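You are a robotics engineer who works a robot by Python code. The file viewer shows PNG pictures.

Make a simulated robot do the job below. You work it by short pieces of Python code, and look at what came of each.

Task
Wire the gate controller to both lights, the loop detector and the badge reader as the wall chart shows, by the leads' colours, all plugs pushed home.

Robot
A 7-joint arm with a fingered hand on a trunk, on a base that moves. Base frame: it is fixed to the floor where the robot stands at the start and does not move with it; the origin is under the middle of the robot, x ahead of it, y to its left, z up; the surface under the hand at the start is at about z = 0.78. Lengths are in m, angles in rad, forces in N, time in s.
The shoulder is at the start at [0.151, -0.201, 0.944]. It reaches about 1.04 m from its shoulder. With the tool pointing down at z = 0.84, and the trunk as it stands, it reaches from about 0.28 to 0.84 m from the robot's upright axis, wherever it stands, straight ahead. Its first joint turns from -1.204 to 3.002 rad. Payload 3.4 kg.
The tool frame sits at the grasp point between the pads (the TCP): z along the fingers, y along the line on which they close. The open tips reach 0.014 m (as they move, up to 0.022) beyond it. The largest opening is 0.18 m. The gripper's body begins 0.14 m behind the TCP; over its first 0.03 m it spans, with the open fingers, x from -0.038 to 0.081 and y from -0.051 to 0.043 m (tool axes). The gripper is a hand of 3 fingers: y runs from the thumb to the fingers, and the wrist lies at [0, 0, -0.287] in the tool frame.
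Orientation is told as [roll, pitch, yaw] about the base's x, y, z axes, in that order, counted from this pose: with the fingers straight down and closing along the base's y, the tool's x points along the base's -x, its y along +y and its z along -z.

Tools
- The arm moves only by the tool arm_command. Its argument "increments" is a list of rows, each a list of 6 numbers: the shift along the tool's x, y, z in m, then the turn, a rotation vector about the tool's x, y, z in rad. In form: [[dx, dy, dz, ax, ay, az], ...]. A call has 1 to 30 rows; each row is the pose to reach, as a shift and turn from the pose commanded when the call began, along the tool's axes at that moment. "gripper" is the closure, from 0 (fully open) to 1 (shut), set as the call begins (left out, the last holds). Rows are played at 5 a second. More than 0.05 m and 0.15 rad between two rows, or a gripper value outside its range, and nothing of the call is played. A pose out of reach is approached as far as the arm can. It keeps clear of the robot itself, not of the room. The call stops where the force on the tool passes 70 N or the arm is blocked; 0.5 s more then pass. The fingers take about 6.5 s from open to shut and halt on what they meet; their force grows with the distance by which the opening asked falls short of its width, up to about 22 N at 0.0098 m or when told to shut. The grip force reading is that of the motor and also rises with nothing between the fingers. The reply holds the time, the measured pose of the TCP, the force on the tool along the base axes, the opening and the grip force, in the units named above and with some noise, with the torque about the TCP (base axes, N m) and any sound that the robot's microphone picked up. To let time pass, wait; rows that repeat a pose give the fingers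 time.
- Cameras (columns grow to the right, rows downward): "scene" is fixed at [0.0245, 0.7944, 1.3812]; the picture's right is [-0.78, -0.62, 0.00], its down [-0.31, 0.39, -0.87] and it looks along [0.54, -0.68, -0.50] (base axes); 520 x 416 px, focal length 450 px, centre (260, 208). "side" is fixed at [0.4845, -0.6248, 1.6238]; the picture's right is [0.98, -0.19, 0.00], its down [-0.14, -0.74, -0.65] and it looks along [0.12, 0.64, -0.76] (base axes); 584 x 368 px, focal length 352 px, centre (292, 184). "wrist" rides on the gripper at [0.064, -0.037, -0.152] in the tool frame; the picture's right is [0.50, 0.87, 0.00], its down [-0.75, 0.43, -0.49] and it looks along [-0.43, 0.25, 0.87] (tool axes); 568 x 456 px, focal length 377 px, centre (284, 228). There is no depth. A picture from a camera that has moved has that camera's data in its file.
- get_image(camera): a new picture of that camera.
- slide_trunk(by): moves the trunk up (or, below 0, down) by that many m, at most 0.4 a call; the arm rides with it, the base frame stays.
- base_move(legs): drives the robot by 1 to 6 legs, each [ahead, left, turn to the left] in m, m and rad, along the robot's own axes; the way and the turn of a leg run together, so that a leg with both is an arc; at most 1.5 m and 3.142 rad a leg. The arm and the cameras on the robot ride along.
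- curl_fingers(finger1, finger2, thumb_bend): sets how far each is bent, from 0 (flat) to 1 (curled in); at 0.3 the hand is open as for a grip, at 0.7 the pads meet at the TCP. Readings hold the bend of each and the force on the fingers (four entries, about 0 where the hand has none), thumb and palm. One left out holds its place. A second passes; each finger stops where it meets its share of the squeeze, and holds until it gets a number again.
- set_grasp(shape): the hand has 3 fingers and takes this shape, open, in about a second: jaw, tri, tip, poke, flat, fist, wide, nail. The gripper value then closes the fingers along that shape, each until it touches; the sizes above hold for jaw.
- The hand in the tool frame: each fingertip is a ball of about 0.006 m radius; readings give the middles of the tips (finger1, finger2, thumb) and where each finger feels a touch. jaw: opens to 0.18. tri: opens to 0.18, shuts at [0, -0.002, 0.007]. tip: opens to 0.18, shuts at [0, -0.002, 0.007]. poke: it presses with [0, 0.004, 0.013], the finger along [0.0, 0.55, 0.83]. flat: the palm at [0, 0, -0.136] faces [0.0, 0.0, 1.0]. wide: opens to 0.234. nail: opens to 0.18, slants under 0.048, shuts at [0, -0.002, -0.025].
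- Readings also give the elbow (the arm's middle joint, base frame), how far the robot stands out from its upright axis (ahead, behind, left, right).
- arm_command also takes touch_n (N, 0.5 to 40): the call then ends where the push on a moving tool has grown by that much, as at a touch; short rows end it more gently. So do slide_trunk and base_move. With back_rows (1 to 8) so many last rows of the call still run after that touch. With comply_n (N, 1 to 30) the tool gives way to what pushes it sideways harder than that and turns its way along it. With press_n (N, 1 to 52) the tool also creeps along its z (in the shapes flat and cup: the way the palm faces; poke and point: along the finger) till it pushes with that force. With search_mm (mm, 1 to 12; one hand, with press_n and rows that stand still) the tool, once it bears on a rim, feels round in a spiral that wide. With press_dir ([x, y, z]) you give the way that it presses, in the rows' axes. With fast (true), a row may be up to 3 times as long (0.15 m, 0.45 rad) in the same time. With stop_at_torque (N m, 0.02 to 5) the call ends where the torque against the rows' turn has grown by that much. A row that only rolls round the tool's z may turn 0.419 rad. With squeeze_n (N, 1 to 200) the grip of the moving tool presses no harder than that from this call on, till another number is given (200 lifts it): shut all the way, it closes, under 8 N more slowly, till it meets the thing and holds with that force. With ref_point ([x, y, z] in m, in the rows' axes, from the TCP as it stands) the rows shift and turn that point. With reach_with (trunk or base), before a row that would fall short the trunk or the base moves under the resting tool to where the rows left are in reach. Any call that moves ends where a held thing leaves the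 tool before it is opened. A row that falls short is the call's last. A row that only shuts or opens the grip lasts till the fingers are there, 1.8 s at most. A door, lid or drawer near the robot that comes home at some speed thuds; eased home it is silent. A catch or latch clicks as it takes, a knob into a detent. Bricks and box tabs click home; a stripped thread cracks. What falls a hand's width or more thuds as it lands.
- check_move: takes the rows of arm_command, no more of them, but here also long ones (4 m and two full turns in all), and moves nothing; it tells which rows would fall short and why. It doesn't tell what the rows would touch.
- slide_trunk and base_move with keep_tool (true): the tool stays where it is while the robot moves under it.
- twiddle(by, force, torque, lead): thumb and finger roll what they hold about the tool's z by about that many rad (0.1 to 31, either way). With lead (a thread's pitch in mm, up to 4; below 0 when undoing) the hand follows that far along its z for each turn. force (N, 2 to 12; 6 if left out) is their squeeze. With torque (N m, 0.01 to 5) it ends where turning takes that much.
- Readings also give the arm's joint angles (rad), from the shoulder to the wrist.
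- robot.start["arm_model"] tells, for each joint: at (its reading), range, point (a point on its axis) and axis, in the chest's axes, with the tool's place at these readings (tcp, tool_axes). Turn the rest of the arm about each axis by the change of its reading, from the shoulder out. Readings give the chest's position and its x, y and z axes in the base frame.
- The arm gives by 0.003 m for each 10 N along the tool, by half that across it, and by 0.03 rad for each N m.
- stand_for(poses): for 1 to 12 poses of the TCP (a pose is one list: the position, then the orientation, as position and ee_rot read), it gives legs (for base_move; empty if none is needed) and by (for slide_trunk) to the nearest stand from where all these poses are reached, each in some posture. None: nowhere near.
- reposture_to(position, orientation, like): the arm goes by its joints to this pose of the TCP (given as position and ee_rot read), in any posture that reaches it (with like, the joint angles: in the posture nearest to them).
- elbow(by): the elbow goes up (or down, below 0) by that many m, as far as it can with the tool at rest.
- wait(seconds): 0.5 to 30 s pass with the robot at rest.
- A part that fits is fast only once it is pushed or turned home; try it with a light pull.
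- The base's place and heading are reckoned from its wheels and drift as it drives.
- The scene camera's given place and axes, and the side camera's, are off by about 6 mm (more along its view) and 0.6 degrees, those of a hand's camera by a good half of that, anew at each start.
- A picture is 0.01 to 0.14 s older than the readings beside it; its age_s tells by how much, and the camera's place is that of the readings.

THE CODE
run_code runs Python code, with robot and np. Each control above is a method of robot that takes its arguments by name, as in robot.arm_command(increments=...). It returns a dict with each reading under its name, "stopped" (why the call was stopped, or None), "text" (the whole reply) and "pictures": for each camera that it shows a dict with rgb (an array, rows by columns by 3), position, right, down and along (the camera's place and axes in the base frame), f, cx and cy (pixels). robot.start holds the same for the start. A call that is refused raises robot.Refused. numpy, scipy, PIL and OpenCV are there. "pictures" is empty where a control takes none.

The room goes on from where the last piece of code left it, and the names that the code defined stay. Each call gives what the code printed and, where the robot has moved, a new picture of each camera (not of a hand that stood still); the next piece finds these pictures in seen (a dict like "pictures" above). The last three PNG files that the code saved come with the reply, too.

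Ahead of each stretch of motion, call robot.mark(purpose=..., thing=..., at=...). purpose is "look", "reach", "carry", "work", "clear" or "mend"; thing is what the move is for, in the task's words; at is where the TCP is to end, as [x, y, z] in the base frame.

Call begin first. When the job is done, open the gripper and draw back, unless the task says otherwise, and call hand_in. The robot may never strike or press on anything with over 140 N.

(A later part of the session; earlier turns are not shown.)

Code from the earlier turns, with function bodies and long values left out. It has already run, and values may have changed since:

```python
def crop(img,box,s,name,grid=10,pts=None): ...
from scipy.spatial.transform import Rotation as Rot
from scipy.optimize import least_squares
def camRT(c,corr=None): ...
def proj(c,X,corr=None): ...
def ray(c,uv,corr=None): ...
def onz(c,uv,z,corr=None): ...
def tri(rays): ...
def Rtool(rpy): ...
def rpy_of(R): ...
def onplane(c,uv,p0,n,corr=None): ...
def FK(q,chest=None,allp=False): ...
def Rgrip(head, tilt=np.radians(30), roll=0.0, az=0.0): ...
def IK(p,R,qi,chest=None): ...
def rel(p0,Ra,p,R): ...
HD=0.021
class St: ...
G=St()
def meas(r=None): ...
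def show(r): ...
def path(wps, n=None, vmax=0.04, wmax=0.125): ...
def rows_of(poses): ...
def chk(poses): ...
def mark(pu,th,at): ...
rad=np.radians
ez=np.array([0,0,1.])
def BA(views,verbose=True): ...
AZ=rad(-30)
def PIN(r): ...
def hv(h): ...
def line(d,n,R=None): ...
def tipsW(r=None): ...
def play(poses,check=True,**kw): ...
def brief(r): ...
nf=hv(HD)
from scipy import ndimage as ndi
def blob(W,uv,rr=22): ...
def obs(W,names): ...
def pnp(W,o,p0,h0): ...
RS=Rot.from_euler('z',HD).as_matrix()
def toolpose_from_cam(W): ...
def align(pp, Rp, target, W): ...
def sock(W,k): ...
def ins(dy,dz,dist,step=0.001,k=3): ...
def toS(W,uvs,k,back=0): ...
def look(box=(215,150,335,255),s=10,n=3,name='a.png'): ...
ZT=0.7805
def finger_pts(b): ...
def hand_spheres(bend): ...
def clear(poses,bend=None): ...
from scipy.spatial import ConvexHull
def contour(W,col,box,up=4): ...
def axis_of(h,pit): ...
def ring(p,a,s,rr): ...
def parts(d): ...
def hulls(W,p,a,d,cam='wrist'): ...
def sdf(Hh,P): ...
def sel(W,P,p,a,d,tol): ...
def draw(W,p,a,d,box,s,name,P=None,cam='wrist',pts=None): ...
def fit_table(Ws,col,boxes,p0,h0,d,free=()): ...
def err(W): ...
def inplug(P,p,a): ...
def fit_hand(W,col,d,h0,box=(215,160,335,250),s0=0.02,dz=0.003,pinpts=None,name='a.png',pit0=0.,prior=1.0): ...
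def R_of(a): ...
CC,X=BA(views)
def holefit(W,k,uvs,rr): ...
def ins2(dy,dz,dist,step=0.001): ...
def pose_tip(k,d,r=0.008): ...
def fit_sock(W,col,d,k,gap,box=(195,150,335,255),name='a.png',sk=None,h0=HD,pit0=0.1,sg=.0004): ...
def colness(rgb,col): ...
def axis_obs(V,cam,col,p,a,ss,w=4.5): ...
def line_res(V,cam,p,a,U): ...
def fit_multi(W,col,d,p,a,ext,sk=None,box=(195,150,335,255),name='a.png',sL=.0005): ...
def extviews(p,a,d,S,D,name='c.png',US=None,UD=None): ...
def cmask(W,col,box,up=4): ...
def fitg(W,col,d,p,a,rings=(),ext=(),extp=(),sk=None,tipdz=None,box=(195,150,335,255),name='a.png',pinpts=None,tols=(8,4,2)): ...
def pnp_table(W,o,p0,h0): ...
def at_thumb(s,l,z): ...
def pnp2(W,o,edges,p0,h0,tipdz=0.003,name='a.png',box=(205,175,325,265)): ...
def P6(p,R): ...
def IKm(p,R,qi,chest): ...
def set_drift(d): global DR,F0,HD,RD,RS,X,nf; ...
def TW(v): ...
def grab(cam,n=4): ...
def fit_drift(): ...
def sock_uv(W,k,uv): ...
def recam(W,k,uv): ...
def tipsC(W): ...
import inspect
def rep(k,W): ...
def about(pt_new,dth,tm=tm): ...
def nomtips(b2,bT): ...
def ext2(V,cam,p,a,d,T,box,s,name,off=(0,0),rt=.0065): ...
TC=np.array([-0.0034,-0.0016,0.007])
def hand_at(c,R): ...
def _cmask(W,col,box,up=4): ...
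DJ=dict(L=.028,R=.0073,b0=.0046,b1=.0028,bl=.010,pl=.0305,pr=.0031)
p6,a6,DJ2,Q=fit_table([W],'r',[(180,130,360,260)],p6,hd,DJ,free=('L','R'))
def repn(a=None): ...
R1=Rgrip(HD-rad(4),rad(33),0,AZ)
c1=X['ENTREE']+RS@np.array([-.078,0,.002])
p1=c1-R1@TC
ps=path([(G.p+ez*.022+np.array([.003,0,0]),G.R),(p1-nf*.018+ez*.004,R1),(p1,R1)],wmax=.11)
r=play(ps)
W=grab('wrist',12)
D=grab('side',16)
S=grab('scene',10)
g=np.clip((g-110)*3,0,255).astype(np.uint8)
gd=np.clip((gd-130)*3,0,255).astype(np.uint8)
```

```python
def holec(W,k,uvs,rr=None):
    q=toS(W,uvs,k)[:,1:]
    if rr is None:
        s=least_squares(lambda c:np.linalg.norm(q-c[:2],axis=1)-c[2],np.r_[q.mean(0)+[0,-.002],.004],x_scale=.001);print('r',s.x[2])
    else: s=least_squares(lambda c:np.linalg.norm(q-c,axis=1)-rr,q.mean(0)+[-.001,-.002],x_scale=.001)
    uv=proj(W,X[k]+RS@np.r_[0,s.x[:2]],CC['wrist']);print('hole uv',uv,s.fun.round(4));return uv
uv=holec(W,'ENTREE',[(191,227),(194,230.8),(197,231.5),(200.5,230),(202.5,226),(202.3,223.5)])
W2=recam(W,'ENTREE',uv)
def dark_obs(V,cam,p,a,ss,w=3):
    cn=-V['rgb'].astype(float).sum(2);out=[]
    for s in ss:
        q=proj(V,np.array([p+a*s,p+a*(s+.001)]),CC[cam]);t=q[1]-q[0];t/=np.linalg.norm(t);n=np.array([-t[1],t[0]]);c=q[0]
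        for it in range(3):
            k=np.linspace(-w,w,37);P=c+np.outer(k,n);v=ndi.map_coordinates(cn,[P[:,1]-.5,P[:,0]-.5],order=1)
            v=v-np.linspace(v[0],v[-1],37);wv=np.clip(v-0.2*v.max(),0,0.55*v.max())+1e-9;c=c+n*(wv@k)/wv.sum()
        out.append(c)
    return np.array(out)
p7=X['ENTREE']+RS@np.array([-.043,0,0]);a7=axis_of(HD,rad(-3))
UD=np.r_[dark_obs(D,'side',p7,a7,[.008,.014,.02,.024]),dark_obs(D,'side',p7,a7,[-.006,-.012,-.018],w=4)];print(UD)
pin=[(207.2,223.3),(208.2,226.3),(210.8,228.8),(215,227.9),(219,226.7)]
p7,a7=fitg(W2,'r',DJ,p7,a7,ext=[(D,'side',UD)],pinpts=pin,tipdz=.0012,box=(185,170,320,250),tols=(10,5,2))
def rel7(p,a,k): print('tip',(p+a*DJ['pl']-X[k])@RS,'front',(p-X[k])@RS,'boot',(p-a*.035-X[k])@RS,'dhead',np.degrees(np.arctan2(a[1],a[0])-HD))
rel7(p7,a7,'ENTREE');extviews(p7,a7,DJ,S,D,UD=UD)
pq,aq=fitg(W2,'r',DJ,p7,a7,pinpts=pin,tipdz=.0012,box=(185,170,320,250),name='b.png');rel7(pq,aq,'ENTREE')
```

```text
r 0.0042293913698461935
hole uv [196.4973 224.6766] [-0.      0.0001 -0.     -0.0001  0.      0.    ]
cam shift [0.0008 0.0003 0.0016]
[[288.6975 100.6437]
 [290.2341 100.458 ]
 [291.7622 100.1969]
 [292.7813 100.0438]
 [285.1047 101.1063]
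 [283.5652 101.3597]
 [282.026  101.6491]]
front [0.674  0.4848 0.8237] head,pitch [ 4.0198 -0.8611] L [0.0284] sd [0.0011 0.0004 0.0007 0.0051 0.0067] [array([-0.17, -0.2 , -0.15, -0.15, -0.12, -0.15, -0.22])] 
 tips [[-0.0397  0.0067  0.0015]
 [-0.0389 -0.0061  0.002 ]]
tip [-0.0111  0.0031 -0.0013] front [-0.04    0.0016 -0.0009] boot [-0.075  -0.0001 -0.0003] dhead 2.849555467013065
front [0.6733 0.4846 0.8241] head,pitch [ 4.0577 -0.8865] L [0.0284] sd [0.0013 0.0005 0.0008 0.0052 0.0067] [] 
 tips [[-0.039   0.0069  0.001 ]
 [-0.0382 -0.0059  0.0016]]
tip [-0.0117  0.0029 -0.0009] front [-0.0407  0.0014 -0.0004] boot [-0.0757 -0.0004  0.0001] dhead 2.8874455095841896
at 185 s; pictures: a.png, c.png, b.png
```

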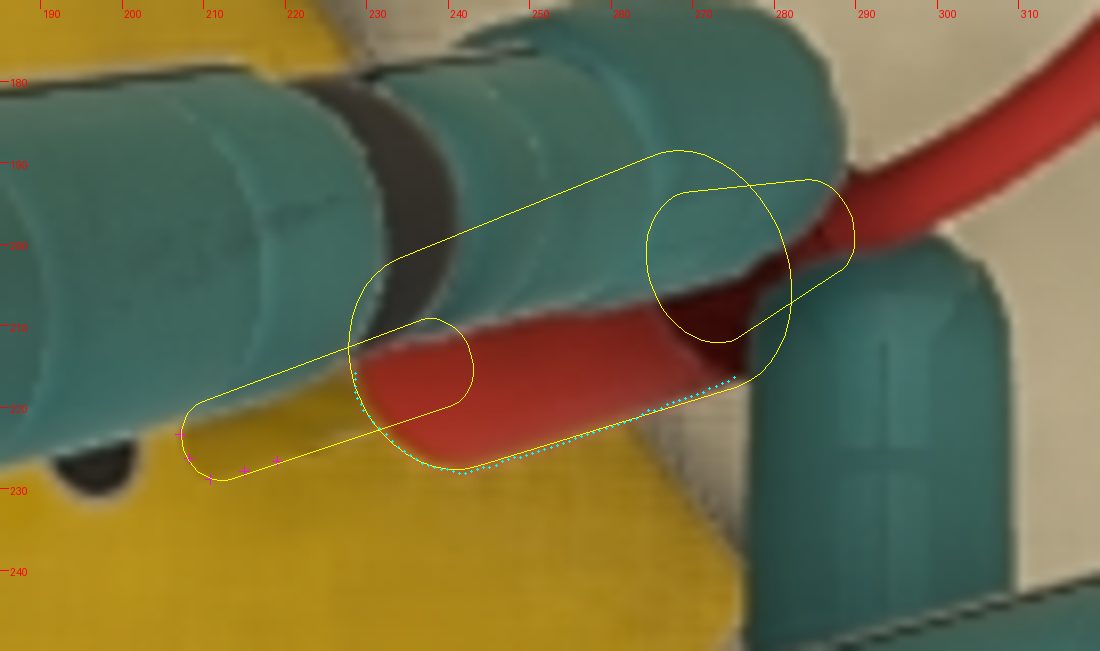

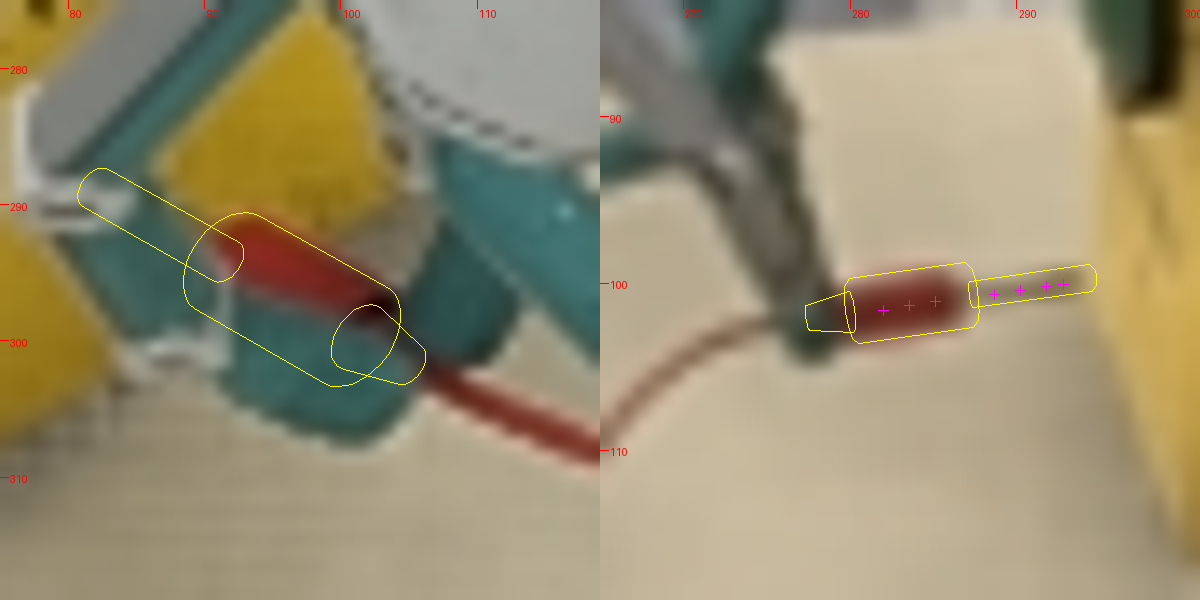

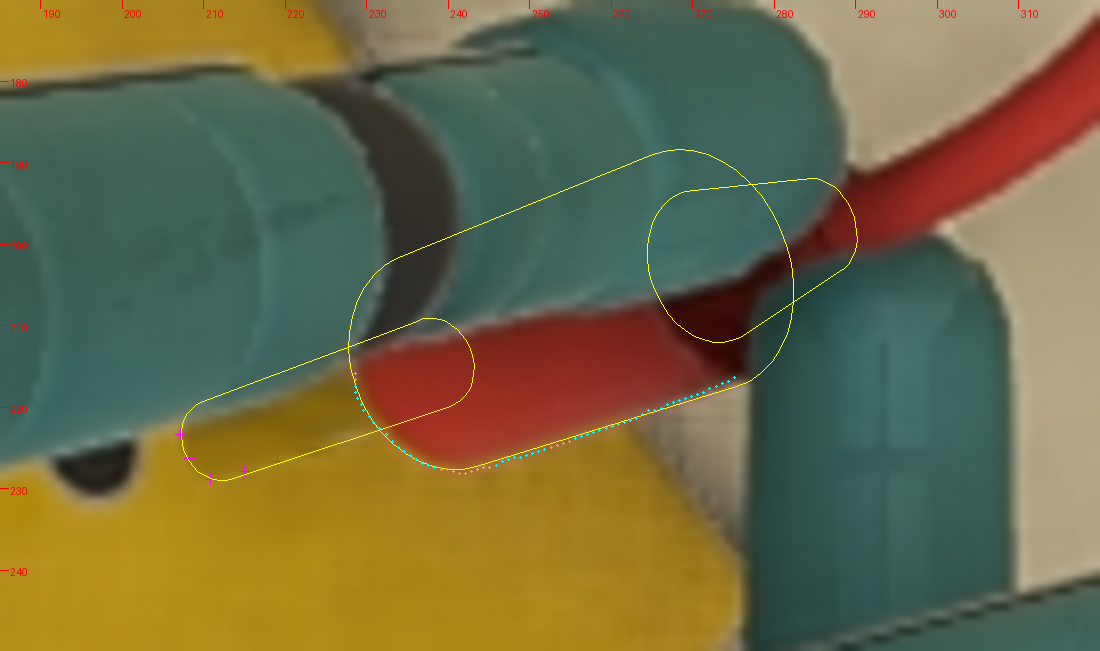

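```python
T2=np.linspace(0,2*np.pi,100,endpoint=False)
def ringd(W,p,a,s,rr,uv):
    Rr=R_of(a);q=proj(W,p+a*s+rr*(np.outer(np.cos(T2),Rr[:,1])+np.outer(np.sin(T2),Rr[:,2])),CC['wrist']);return sdf(ConvexHull(q),np.array(uv,float))
pinT=np.array([(222,208.6),(210,211.2),(204,212.7),(201.2,215.5),(201,218.5),(203,222),(206,222.7),(215,221),(225,219.2)])
bodT=np.array([(232,198.7),(245,195),(268,189.2),(272,189.3),(278,193),(283,211),(280.5,216.5),(276,219.2),(260,221.7),(238,225.3),(232,224),(227.5,218),(225.2,210),(227,202)])
def f(x):
    d=dict(DJ,R=x[5],pl=x[6],pr=x[7],bl=x[8]);p,a=x[:3],axis_of(*x[3:5]);Hs=hulls(W2,p,a,d)
    return np.r_[sdf(Hs[0],bodT),sdf(Hs[2],pinT),ringd(W2,p,a,-d['L'],d['R']-.0002,[(265,194),(263.5,202),(265.5,211),(270,217)]),ringd(W2,p,a,-d['L']-d['bl'],d['b1'],[(287,196.5),(286,201),(288,205.5)]),x[4]/.01]
s=least_squares(f,np.r_[p7,HD-.07,0,.0073,.029,.003,.01],x_scale=[.001]*3+[.03]*2+[.001]*4);print(s.x,np.degrees(s.x[3]-HD)+4,s.fun.round(1))
DJ.update(R=s.x[5],pl=s.x[6],pr=s.x[7],bl=s.x[8])
def fitj(W,col,p,a,pin=None,rear=None,b1=None,ext=(),along=(),tipdz=.0012,tips=None,sk=None,box=(185,170,320,250),name='a.png',tols=(10,5,2)):
    d=DJ;P=contour(W,col,box);x=np.r_[p,np.arctan2(a[1],a[0]),np.arcsin(a[2])]
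    mid=tipsC(W).mean(0);un=lambda x:(x[:3],axis_of(*x[3:5]))
    for tol in tols:
        Q=sel(W,P,*un(x),d,tol)
        def f(x):
            p,a=un(x);Hs=hulls(W,p,a,d);e=np.minimum(sdf(Hs[0],Q),sdf(Hs[1],Q));o=[0.7*e/(1+e*e)**.25]
            if pin is not None:o.append(sdf(Hs[2],np.array(pin,float))/.4)
            if rear is not None:o.append(ringd(W,p,a,-d['L'],d['R']-.0002,rear)/.5)
            if b1 is not None:o.append(ringd(W,p,a,-d['L']-d['bl'],d['b1'],b1)/.6)
            for V,cam,U in ext:o.append(line_res(V,cam,p,a,U)/.35)
            for V,cam,s,uv in along:
                q=proj(V,np.array([p+a*s,p+a*(s+.001)]),CC[cam]);t=q[1]-q[0];o.append([(q[0]-uv)@t/np.linalg.norm(t)/.35])
            if tipdz is not None:m=inplug(mid,p,a);o.append([m[1]/.001,(m[2]-tipdz)/.001])
            if tips is not None:o.append([(inplug(mid,p,a)[0]-tips)/.0012])
            if sk is not None:o.append(inplug(sk,p,a)[1:]/.0005)
            return np.concatenate(o)
        s=least_squares(f,x,x_scale=[.001]*3+[.03]*2);x=s.x
    p,a=un(x);cov=np.linalg.pinv(s.jac.T@s.jac)
    print('front',p,'head,pitch',np.degrees(x[3:5]),'sd',np.sqrt(np.diag(cov)),'res',s.fun[len(Q):].round(1),'\n tips',inplug(tipsC(W),p,a))
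    draw(W,p,a,d,box,1100/(box[2]-box[0]),name,Q,pts=list(pin or [])+list(rear or [])+list(b1 or []));return p,a
p7,a7=fitj(W2,'r',p7,a7,pin=pin,rear=[(266.2,207.3),(268.8,212),(273,215.6)],b1=[(285.7,199)],ext=[(D,'side',UD)],along=[(D,'side',DJ['pl'],(294.1,99.9)),(D,'side',0,(286.9,100.9))],tips=-.036)
rel7(p7,a7,'ENTREE');extviews(p7,a7,DJ,S,D,UD=UD)
```

```text
[ 0.6687  0.4804  0.8281 -0.047   0.0006  0.0072  0.0277  0.0029  0.0102] 0.13545485847528438 [-0.4  0.1  0.4 -0.1 -0.4  0.1  0.2 -0.  -0.1  0.   0.3 -0.4 -0.   0.3  0.2  0.1 -0.1 -0.1 -0.   0.1 -0.  -0.1 -0.1  0.1 -0.2 -0.2  0.  -0.1  0.1
 -0.   0.1]
front [0.6721 0.4843 0.8247] head,pitch [2.7092 1.3993] sd [0.0006 0.0003 0.0004 0.0052 0.0045] res [-0.1 -0.5  0.3 -0.4 -0.2 -1.3 -0.4  0.2  0.3 -1.  -1.2 -1.2 -1.2 -0.7 -0.7 -0.8 -0.3  0.  -0.2  1.  -1.1] 
 tips [[-0.0379  0.0063  0.0019]
 [-0.0367 -0.0066  0.0024]]
tip [-0.0143  0.0019  0.0009] front [-0.042   0.0011  0.0002] boot [-0.0769  0.0002 -0.0007] dhead 1.5389616668131674
at 185 s; pictures: a.png, c.png
```

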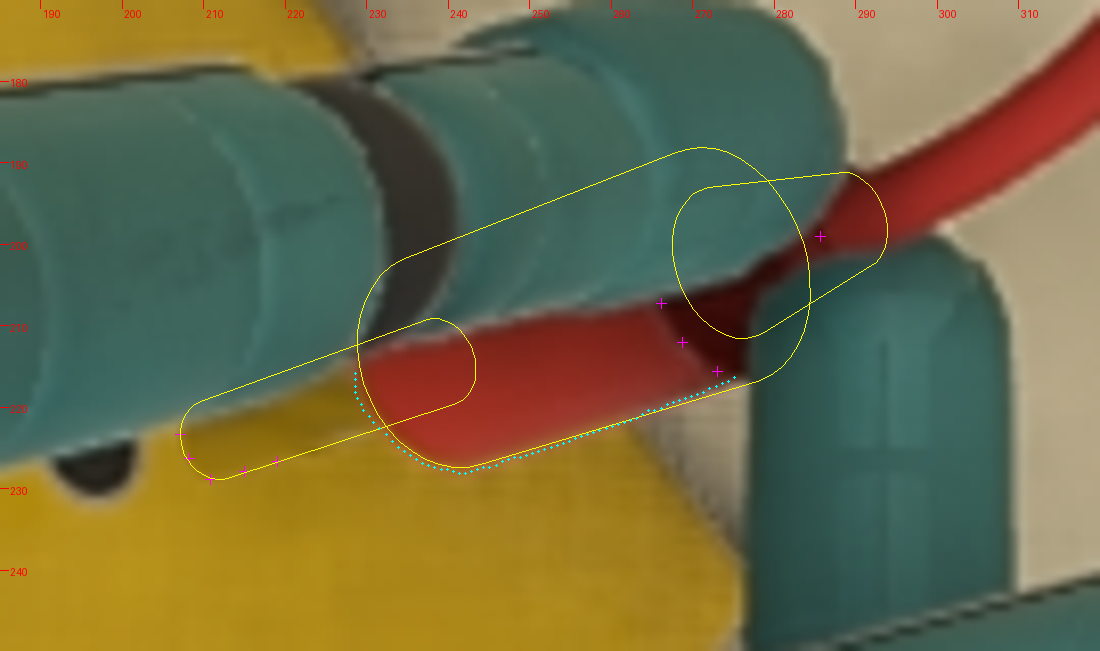

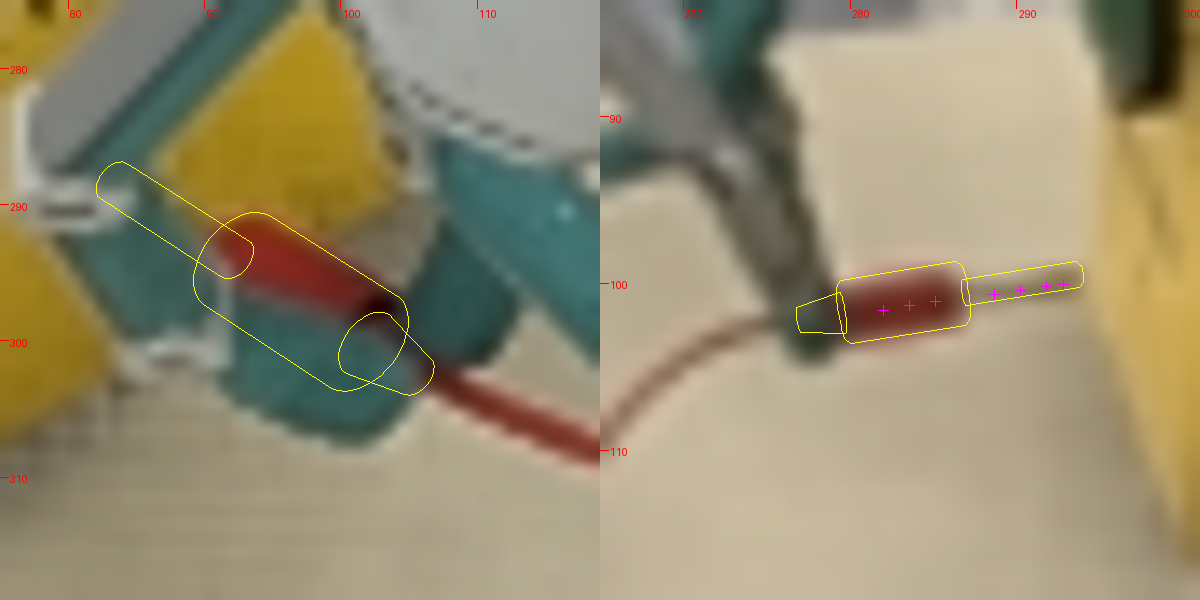

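```python
def steer(pivot,W,dhead,dpitch,shift,adv,n0=4,step=.002):
    # turn the hand about pivot (camera frame of W), shift in socket frame, then advance
    pv=pivot+G.p-toolpose_from_cam(W)[0];out=[]
    xs=np.arange(step,adv+1e-6,step)
    for i,x in enumerate(xs):
        f=min(1,(i+1)/n0);dR=(Rot.from_rotvec(ez*dhead*f)*Rot.from_rotvec(-RS[:,1]*dpitch*f)).as_matrix()
        out.append((pv+dR@(G.p-pv)+RS@(np.r_[x,np.array(shift)*f]),dR@G.R))
    return out
ps=steer(p7-a7*.035,W2,rad(-2),0,(-.0001,0),.022)
mark('work','red plug into the ENTRÉE light',ps[-1][0]+nf*.02)
r=play(ps,touch_n=3);brief(r)
W=look(box=(180,160,320,260),s=8.5,n=5,name='a.png');rep('ENTREE',W)
D=grab('side',8);crop(D,(270,85,315,120),24,'c.png',grid=5)
```

```text
t 187.9 stop None p [0.6509, 0.483, 0.8304] rpy [-0.315, -0.494, 0.519] F [-0.5, -0.4, 0.5] M [-0.03, -0.02, 0.03] 
  ff [0.0, 9.2, 0.1, 0.1, 8.7, 0.0] bend [1.0, 0.7, 0.7] tips [[-0.0042, 0.0055, 0.0068], [0.0002, -0.0066, 0.0077]] q [2.323, 0.012, -1.606, 1.62, 1.272, -1.593, -0.41]
   touch : [None, [-0.0038, 0.0017, 0.0076], [-0.002, -0.0042, 0.0073]]
tips [[-0.058   0.0066  0.0006]
 [-0.057  -0.0062  0.0011]] [[-0.0584  0.0067  0.0009]
 [-0.0574 -0.0062  0.0013]] sep 0.012906587465321773
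 n 1 [ 0.0014 -0.0037  0.0002] at [-0.0566  0.003   0.0008]
 n 2 [0.0007 0.0031 0.0007] at [-0.0563 -0.0031  0.0018]
at 188 s; pictures: scene, wrist, side, a.png, c.png
```

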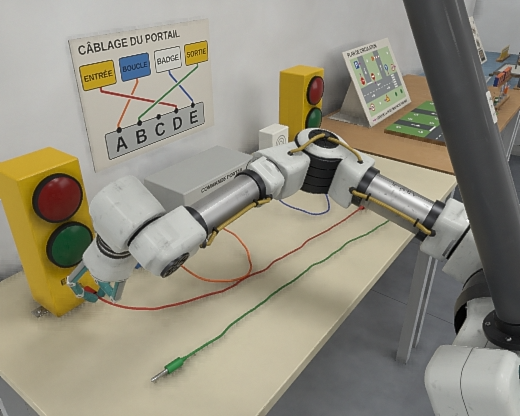

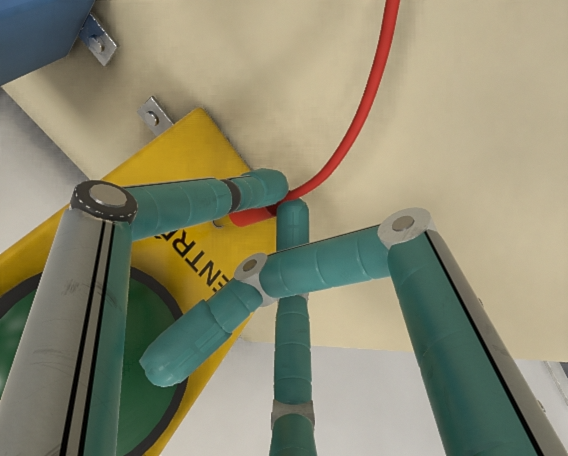

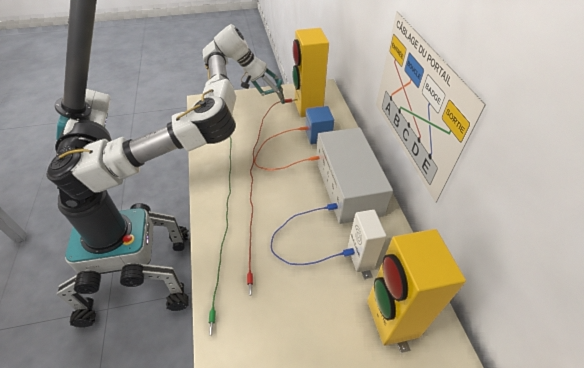

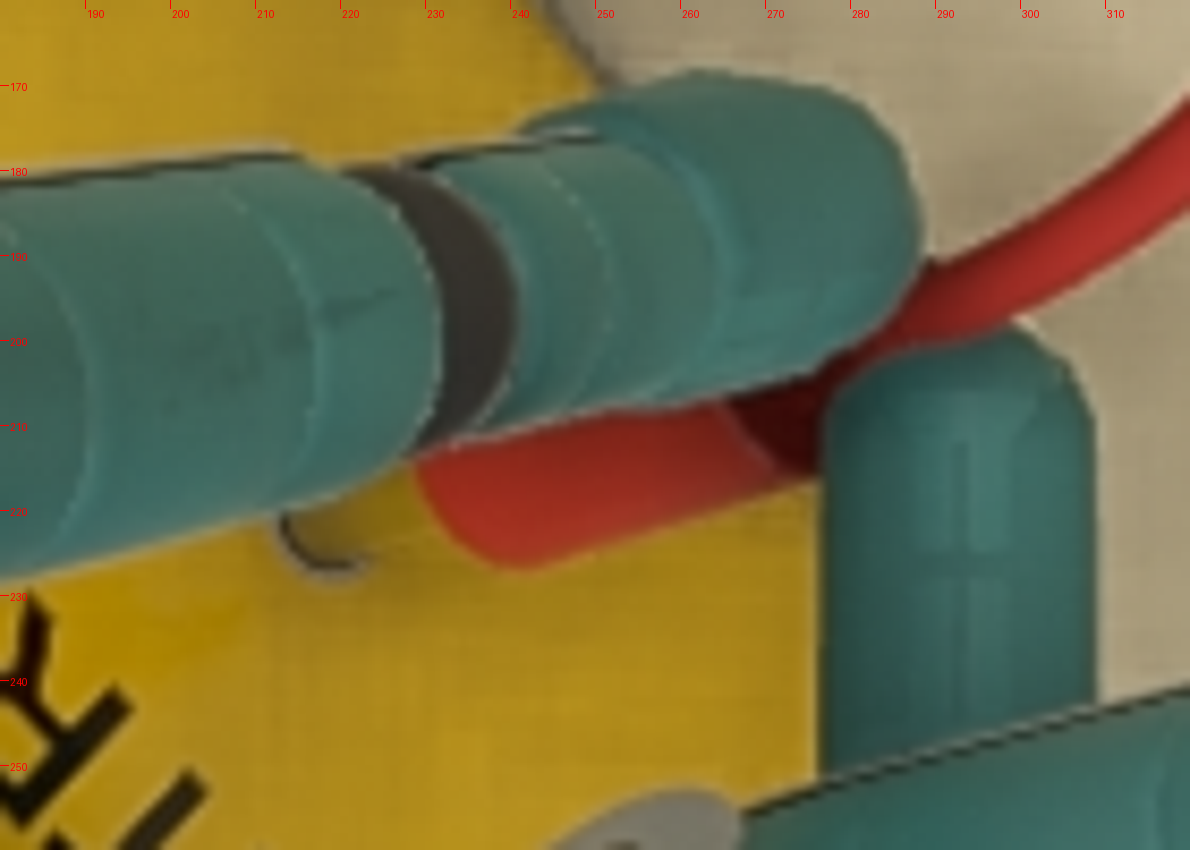

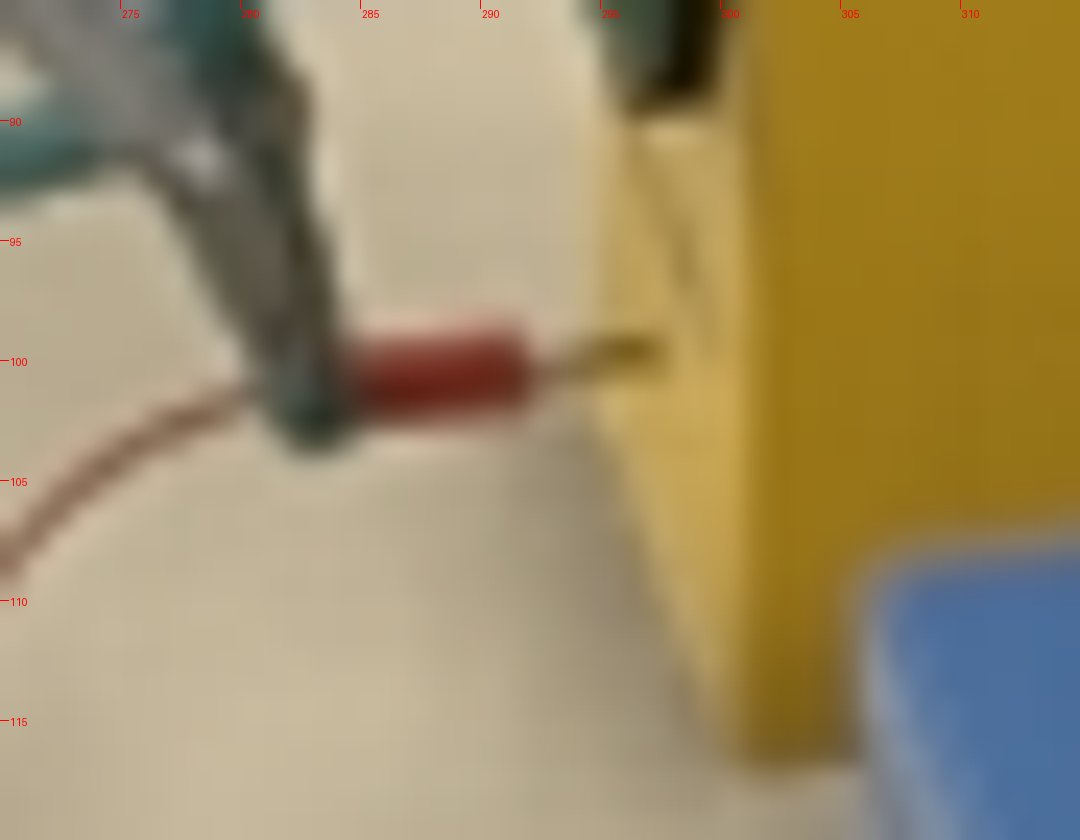

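```python
def pushrows(free,extra,dz=-.0007):
    xs=np.r_[np.arange(.003,free,.003),np.arange(free+.0005,free+extra+1e-6,.0015)]
    return [(G.p+RS@np.array([x,0,dz*np.clip((x-free)/.008,0,1)]),G.R) for x in xs]
r=play(pushrows(.016,.0145),touch_n=17);brief(r)
W=look(box=(180,160,320,260),s=8.5,n=5,name='a.png');rep('ENTREE',W)
D=grab('side',8);crop(D,(270,70,315,115),22,'c.png',grid=5)
```

```text
t 191.7 stop stopped in row 15: the force on the tool changed by as much as was asked; the commanded pose now lies on the row's line, as far along as the tool got p [0.6735, 0.4849, 0.831] rpy [-0.315, -0.493, 0.515] F [-2.6, -1.8, 2.0] M [0.02, 0.02, -0.05] 
  ff [0.0, 8.9, 0.0, 0.0, 11.9, 0.0] bend [1.0, 0.7, 0.7] tips [[-0.0033, 0.0056, 0.0054], [-0.0001, -0.0079, 0.0067]] q [2.309, -0.01, -1.609, 1.529, 1.26, -1.574, -0.469]
   touch : [None, [-0.0031, 0.0034, 0.0064], [-0.0032, -0.0061, 0.0112]]
   heard : snap
   stopped in row 15 : the force on the tool changed by as much as was asked; the commanded pose now lies on the row's line, as far along as the tool got
tips [[-0.0368  0.0078  0.002 ]
 [-0.0343 -0.0058  0.003 ]] [[-0.0368  0.0071  0.0013]
 [-0.0342 -0.0065  0.0024]] sep 0.013934848402476437
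 n 1 [ 0.0011 -0.0021 -0.0003] at [-0.0357  0.0057  0.0016]
 n 2 [ 0.0043  0.0027 -0.0028] at [-0.03   -0.0031  0.0002]
at 192 s; pictures: scene, wrist, side, a.png, c.png
```

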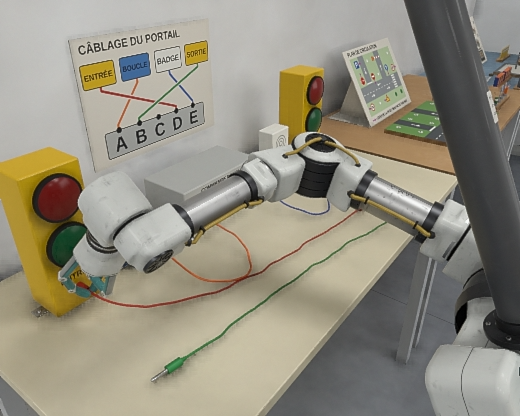

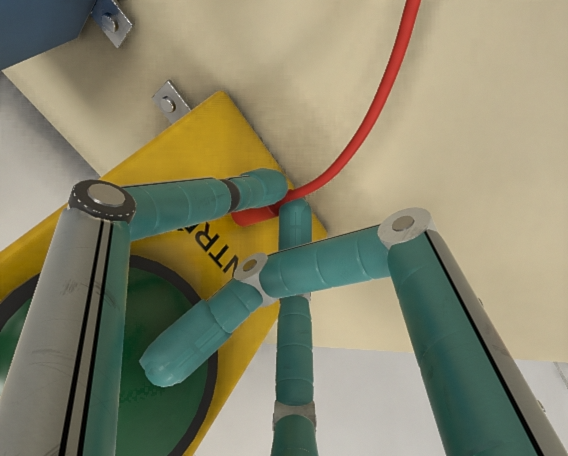

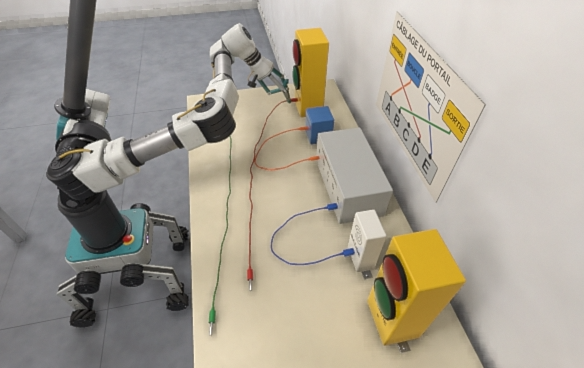

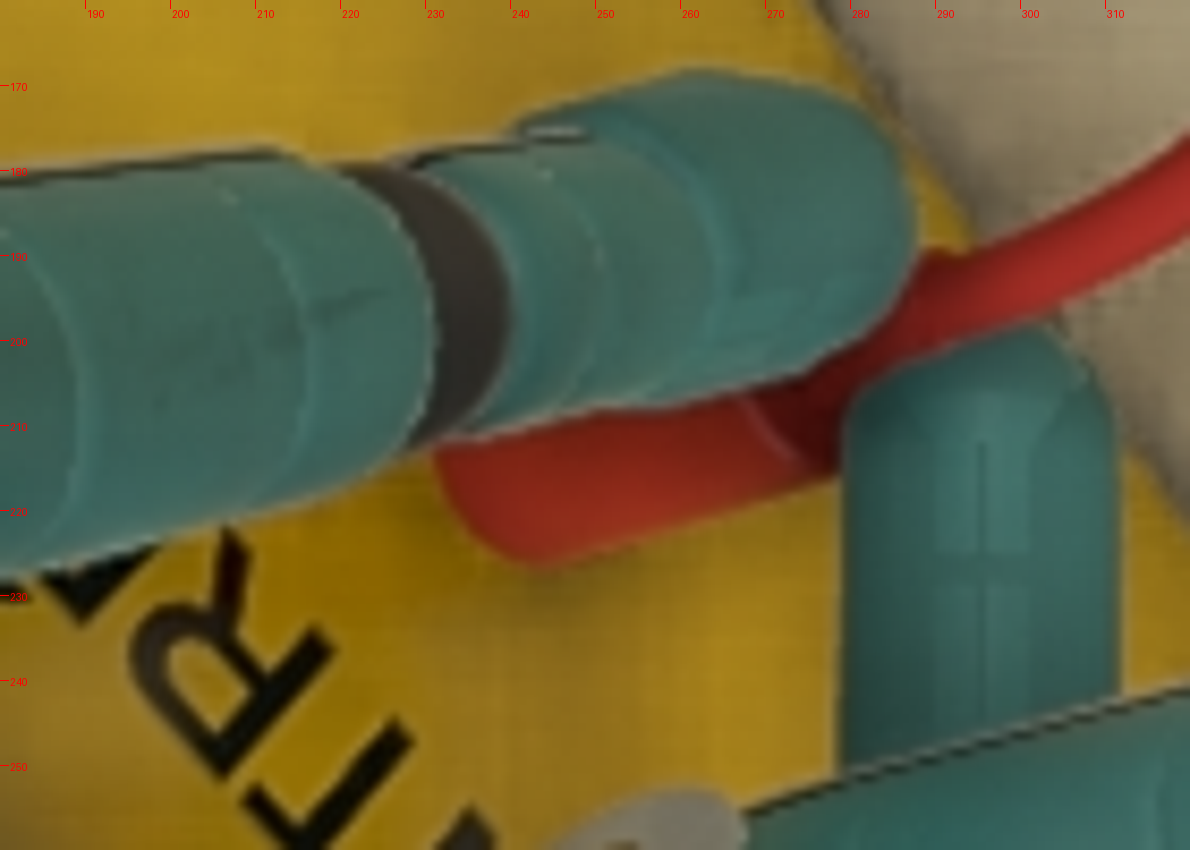

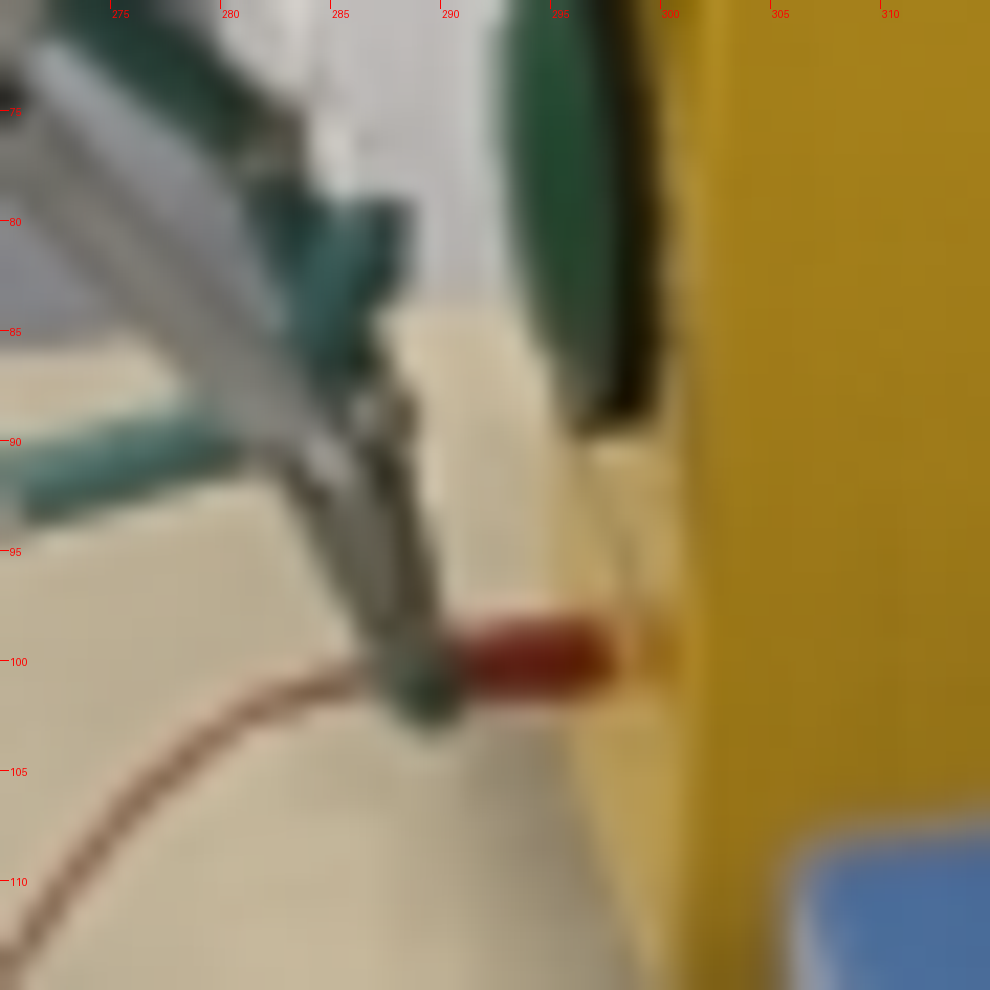

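```python
r=play(line(-nf*0.0035,2));brief(r)
mark('clear','red plug at the ENTRÉE light',G.p)
r=robot.curl_fingers(finger2=0.63,thumb_bend=0.63);G.last=r;brief(r)
W=look(box=(180,160,320,260),s=7)
S=grab('scene',10);D=grab('side',14)
crop(D,(195,255,275,345),12,'b.png',grid=5)
```

```text
t 192.4 stop None p [0.6724, 0.4831, 0.8321] rpy [-0.315, -0.493, 0.516] F [2.3, 1.5, 0.5] M [0.01, 0.02, -0.02] 
  ff [0.0, 8.7, 0.0, 0.0, 8.7, 0.1] bend [1.0, 0.7, 0.7] tips [[-0.0047, 0.0044, 0.0076], [-0.0003, -0.0078, 0.0081]] q [2.309, -0.005, -1.607, 1.541, 1.258, -1.576, -0.464]
   touch : [None, [-0.0026, 0.002, 0.0083], [-0.0016, -0.0042, 0.0093]]
t 193.5 stop None p [0.6709, 0.4847, 0.8307] rpy [-0.316, -0.492, 0.519] F [-0.8, -0.1, 0.3] M [0.02, 0.02, 0.01] 
  ff [0.1, 0.0, 0.0, 0.0, 0.1, 0.0] bend [1.0, 0.63, 0.63] tips [[-0.0189, 0.0113, 0.0068], [0.0003, -0.0232, 0.0069]] q [2.309, -0.003, -1.607, 1.546, 1.258, -1.576, -0.463]
   mean force : [0.44, 0.01, 0.18]
at 193 s; pictures: scene, wrist, side, a.png, b.png
```

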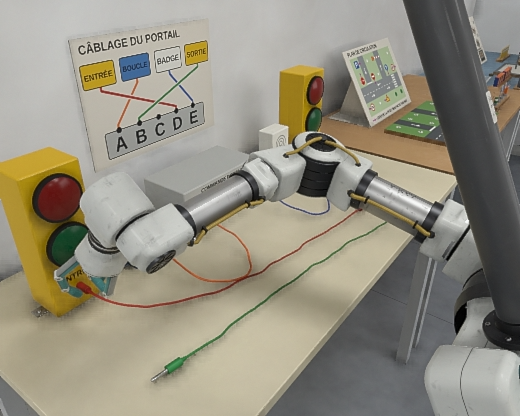

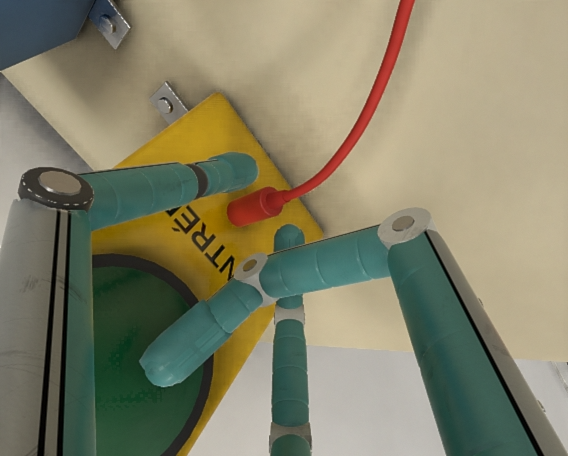

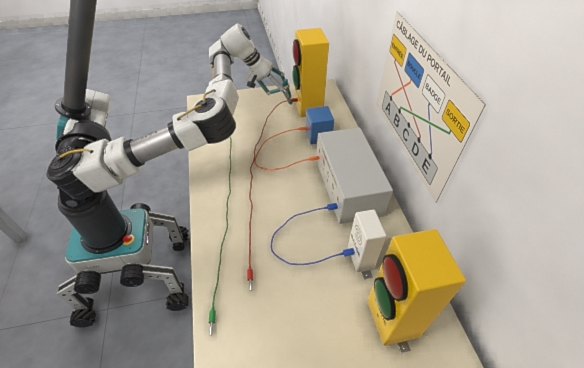

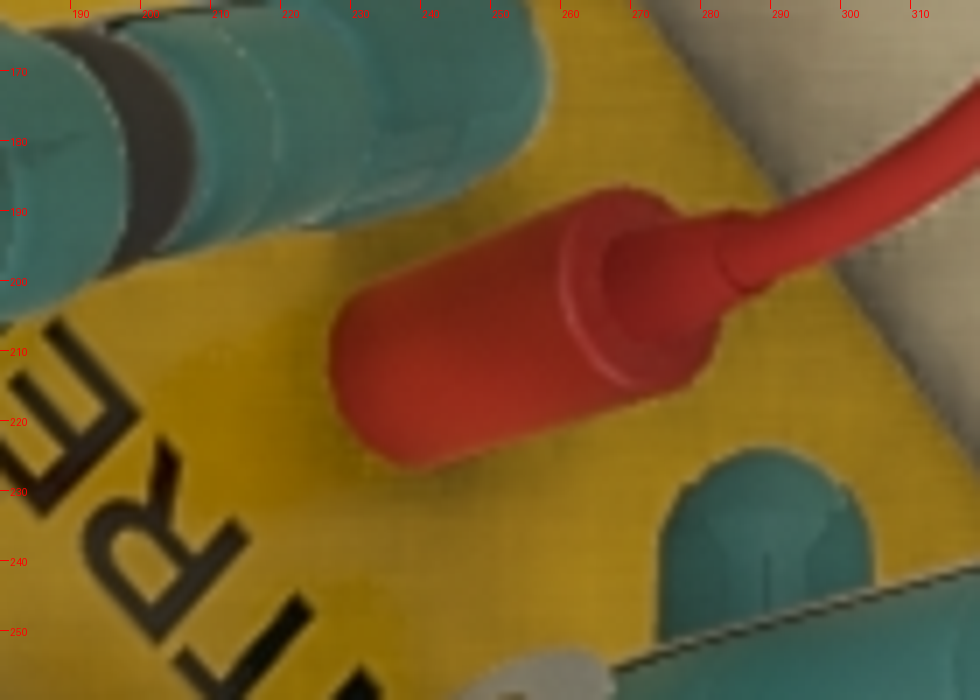

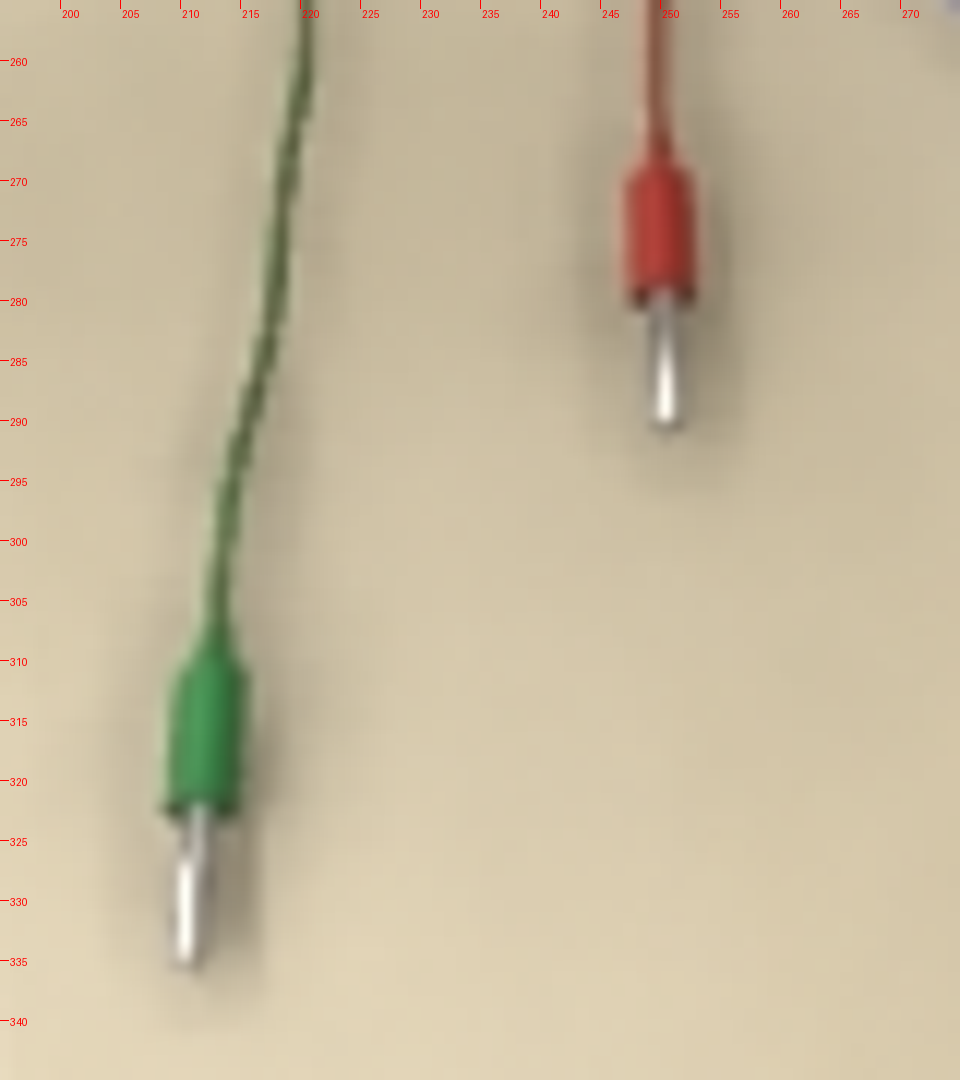

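```python
P=np.array([onz(D,uv,ZT+.0073,CC['side']) for uv in [(250.6,290.4),(250.2,279.8),(249.9,268.8),(210.3,335.3),(211.5,322.6),(212.7,310.2)]]);print(P)
hd=np.arctan2(*(P[0]-P[2])[[1,0]]);hg=np.arctan2(*(P[3]-P[5])[[1,0]]);print(np.degrees([hd,hg]))
pr_,ar_=P[1],hv(hd);pgR,agR=P[4],hv(hg)
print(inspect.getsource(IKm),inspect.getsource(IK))
print([j['range'] for j in robot.start['arm_model']['joints']] if 'joints' in robot.start['arm_model'] else robot.start['arm_model'])
for t in (15,20,25,30):
    R=Rgrip(HD-rad(0),rad(t),0,AZ)
    ps=[hand_at(X['D']+RS@np.array([x,0,.001]),R) for x in (-.036,-.030)]
    print(t,clear(ps[1:],[1,.7,.7]),clear(ps[:1],[1,.63,.63]),chk(ps)[0])
    Rg=Rgrip(hd,rad(t),0,AZ);pg=hand_at(pr_-ar_*.0355,Rg)[0];pre=pg+ez*.02-ar_*.003
    ps0=path([(G.p+np.array([-.016,0,.028]),G.R),(np.array([.56,.30,.90]),None),(pre+ez*.03-ar_*.03,Rg),(pre,Rg)])
    print(len(ps0),clear(ps0),chk(ps0))
```

```text
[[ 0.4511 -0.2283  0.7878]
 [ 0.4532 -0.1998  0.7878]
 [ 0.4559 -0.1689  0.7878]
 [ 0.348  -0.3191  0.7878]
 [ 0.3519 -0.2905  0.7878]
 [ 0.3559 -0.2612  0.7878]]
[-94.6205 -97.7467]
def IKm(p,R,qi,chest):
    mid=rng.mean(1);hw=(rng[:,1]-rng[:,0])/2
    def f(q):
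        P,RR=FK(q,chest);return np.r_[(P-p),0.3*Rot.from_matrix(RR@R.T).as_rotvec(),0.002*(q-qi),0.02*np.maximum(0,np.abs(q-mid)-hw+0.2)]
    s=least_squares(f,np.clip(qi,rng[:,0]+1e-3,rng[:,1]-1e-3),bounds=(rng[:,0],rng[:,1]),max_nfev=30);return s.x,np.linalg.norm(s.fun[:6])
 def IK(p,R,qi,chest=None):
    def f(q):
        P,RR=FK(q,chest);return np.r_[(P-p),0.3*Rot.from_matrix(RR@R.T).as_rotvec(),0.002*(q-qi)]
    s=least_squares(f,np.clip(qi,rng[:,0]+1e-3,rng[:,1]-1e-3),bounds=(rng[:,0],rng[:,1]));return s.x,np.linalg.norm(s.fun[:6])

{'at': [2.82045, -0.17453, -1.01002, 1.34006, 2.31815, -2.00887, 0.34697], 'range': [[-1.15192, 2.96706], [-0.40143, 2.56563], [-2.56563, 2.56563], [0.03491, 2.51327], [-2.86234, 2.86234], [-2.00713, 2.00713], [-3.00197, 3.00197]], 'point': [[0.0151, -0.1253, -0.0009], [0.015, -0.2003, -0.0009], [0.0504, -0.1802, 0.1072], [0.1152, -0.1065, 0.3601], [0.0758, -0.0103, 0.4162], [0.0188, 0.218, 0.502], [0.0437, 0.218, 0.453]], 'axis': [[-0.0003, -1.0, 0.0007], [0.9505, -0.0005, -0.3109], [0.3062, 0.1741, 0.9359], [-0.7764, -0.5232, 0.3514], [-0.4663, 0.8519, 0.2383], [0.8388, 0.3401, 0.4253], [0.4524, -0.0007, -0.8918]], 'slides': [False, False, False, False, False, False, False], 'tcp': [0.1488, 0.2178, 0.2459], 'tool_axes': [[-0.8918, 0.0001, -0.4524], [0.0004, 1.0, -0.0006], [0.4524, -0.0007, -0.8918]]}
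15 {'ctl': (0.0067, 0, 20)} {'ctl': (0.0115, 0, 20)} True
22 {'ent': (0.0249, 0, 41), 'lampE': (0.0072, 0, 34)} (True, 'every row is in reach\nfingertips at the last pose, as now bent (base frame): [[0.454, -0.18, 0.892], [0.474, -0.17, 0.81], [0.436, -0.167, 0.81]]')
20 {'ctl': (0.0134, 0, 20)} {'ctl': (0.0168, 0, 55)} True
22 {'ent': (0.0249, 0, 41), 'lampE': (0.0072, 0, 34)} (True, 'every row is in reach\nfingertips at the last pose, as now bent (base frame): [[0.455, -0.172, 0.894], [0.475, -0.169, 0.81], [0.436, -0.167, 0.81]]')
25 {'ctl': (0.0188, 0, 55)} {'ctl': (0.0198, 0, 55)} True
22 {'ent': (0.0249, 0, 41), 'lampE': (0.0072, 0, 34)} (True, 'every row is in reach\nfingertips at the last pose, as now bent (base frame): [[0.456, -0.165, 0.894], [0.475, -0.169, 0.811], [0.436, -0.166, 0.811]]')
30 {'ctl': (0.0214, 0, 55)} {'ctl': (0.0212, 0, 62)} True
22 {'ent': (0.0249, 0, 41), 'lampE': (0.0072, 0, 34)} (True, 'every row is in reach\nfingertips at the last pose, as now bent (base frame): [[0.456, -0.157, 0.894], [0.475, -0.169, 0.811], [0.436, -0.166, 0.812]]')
at 193 s; pictures: scene, wrist, side
```

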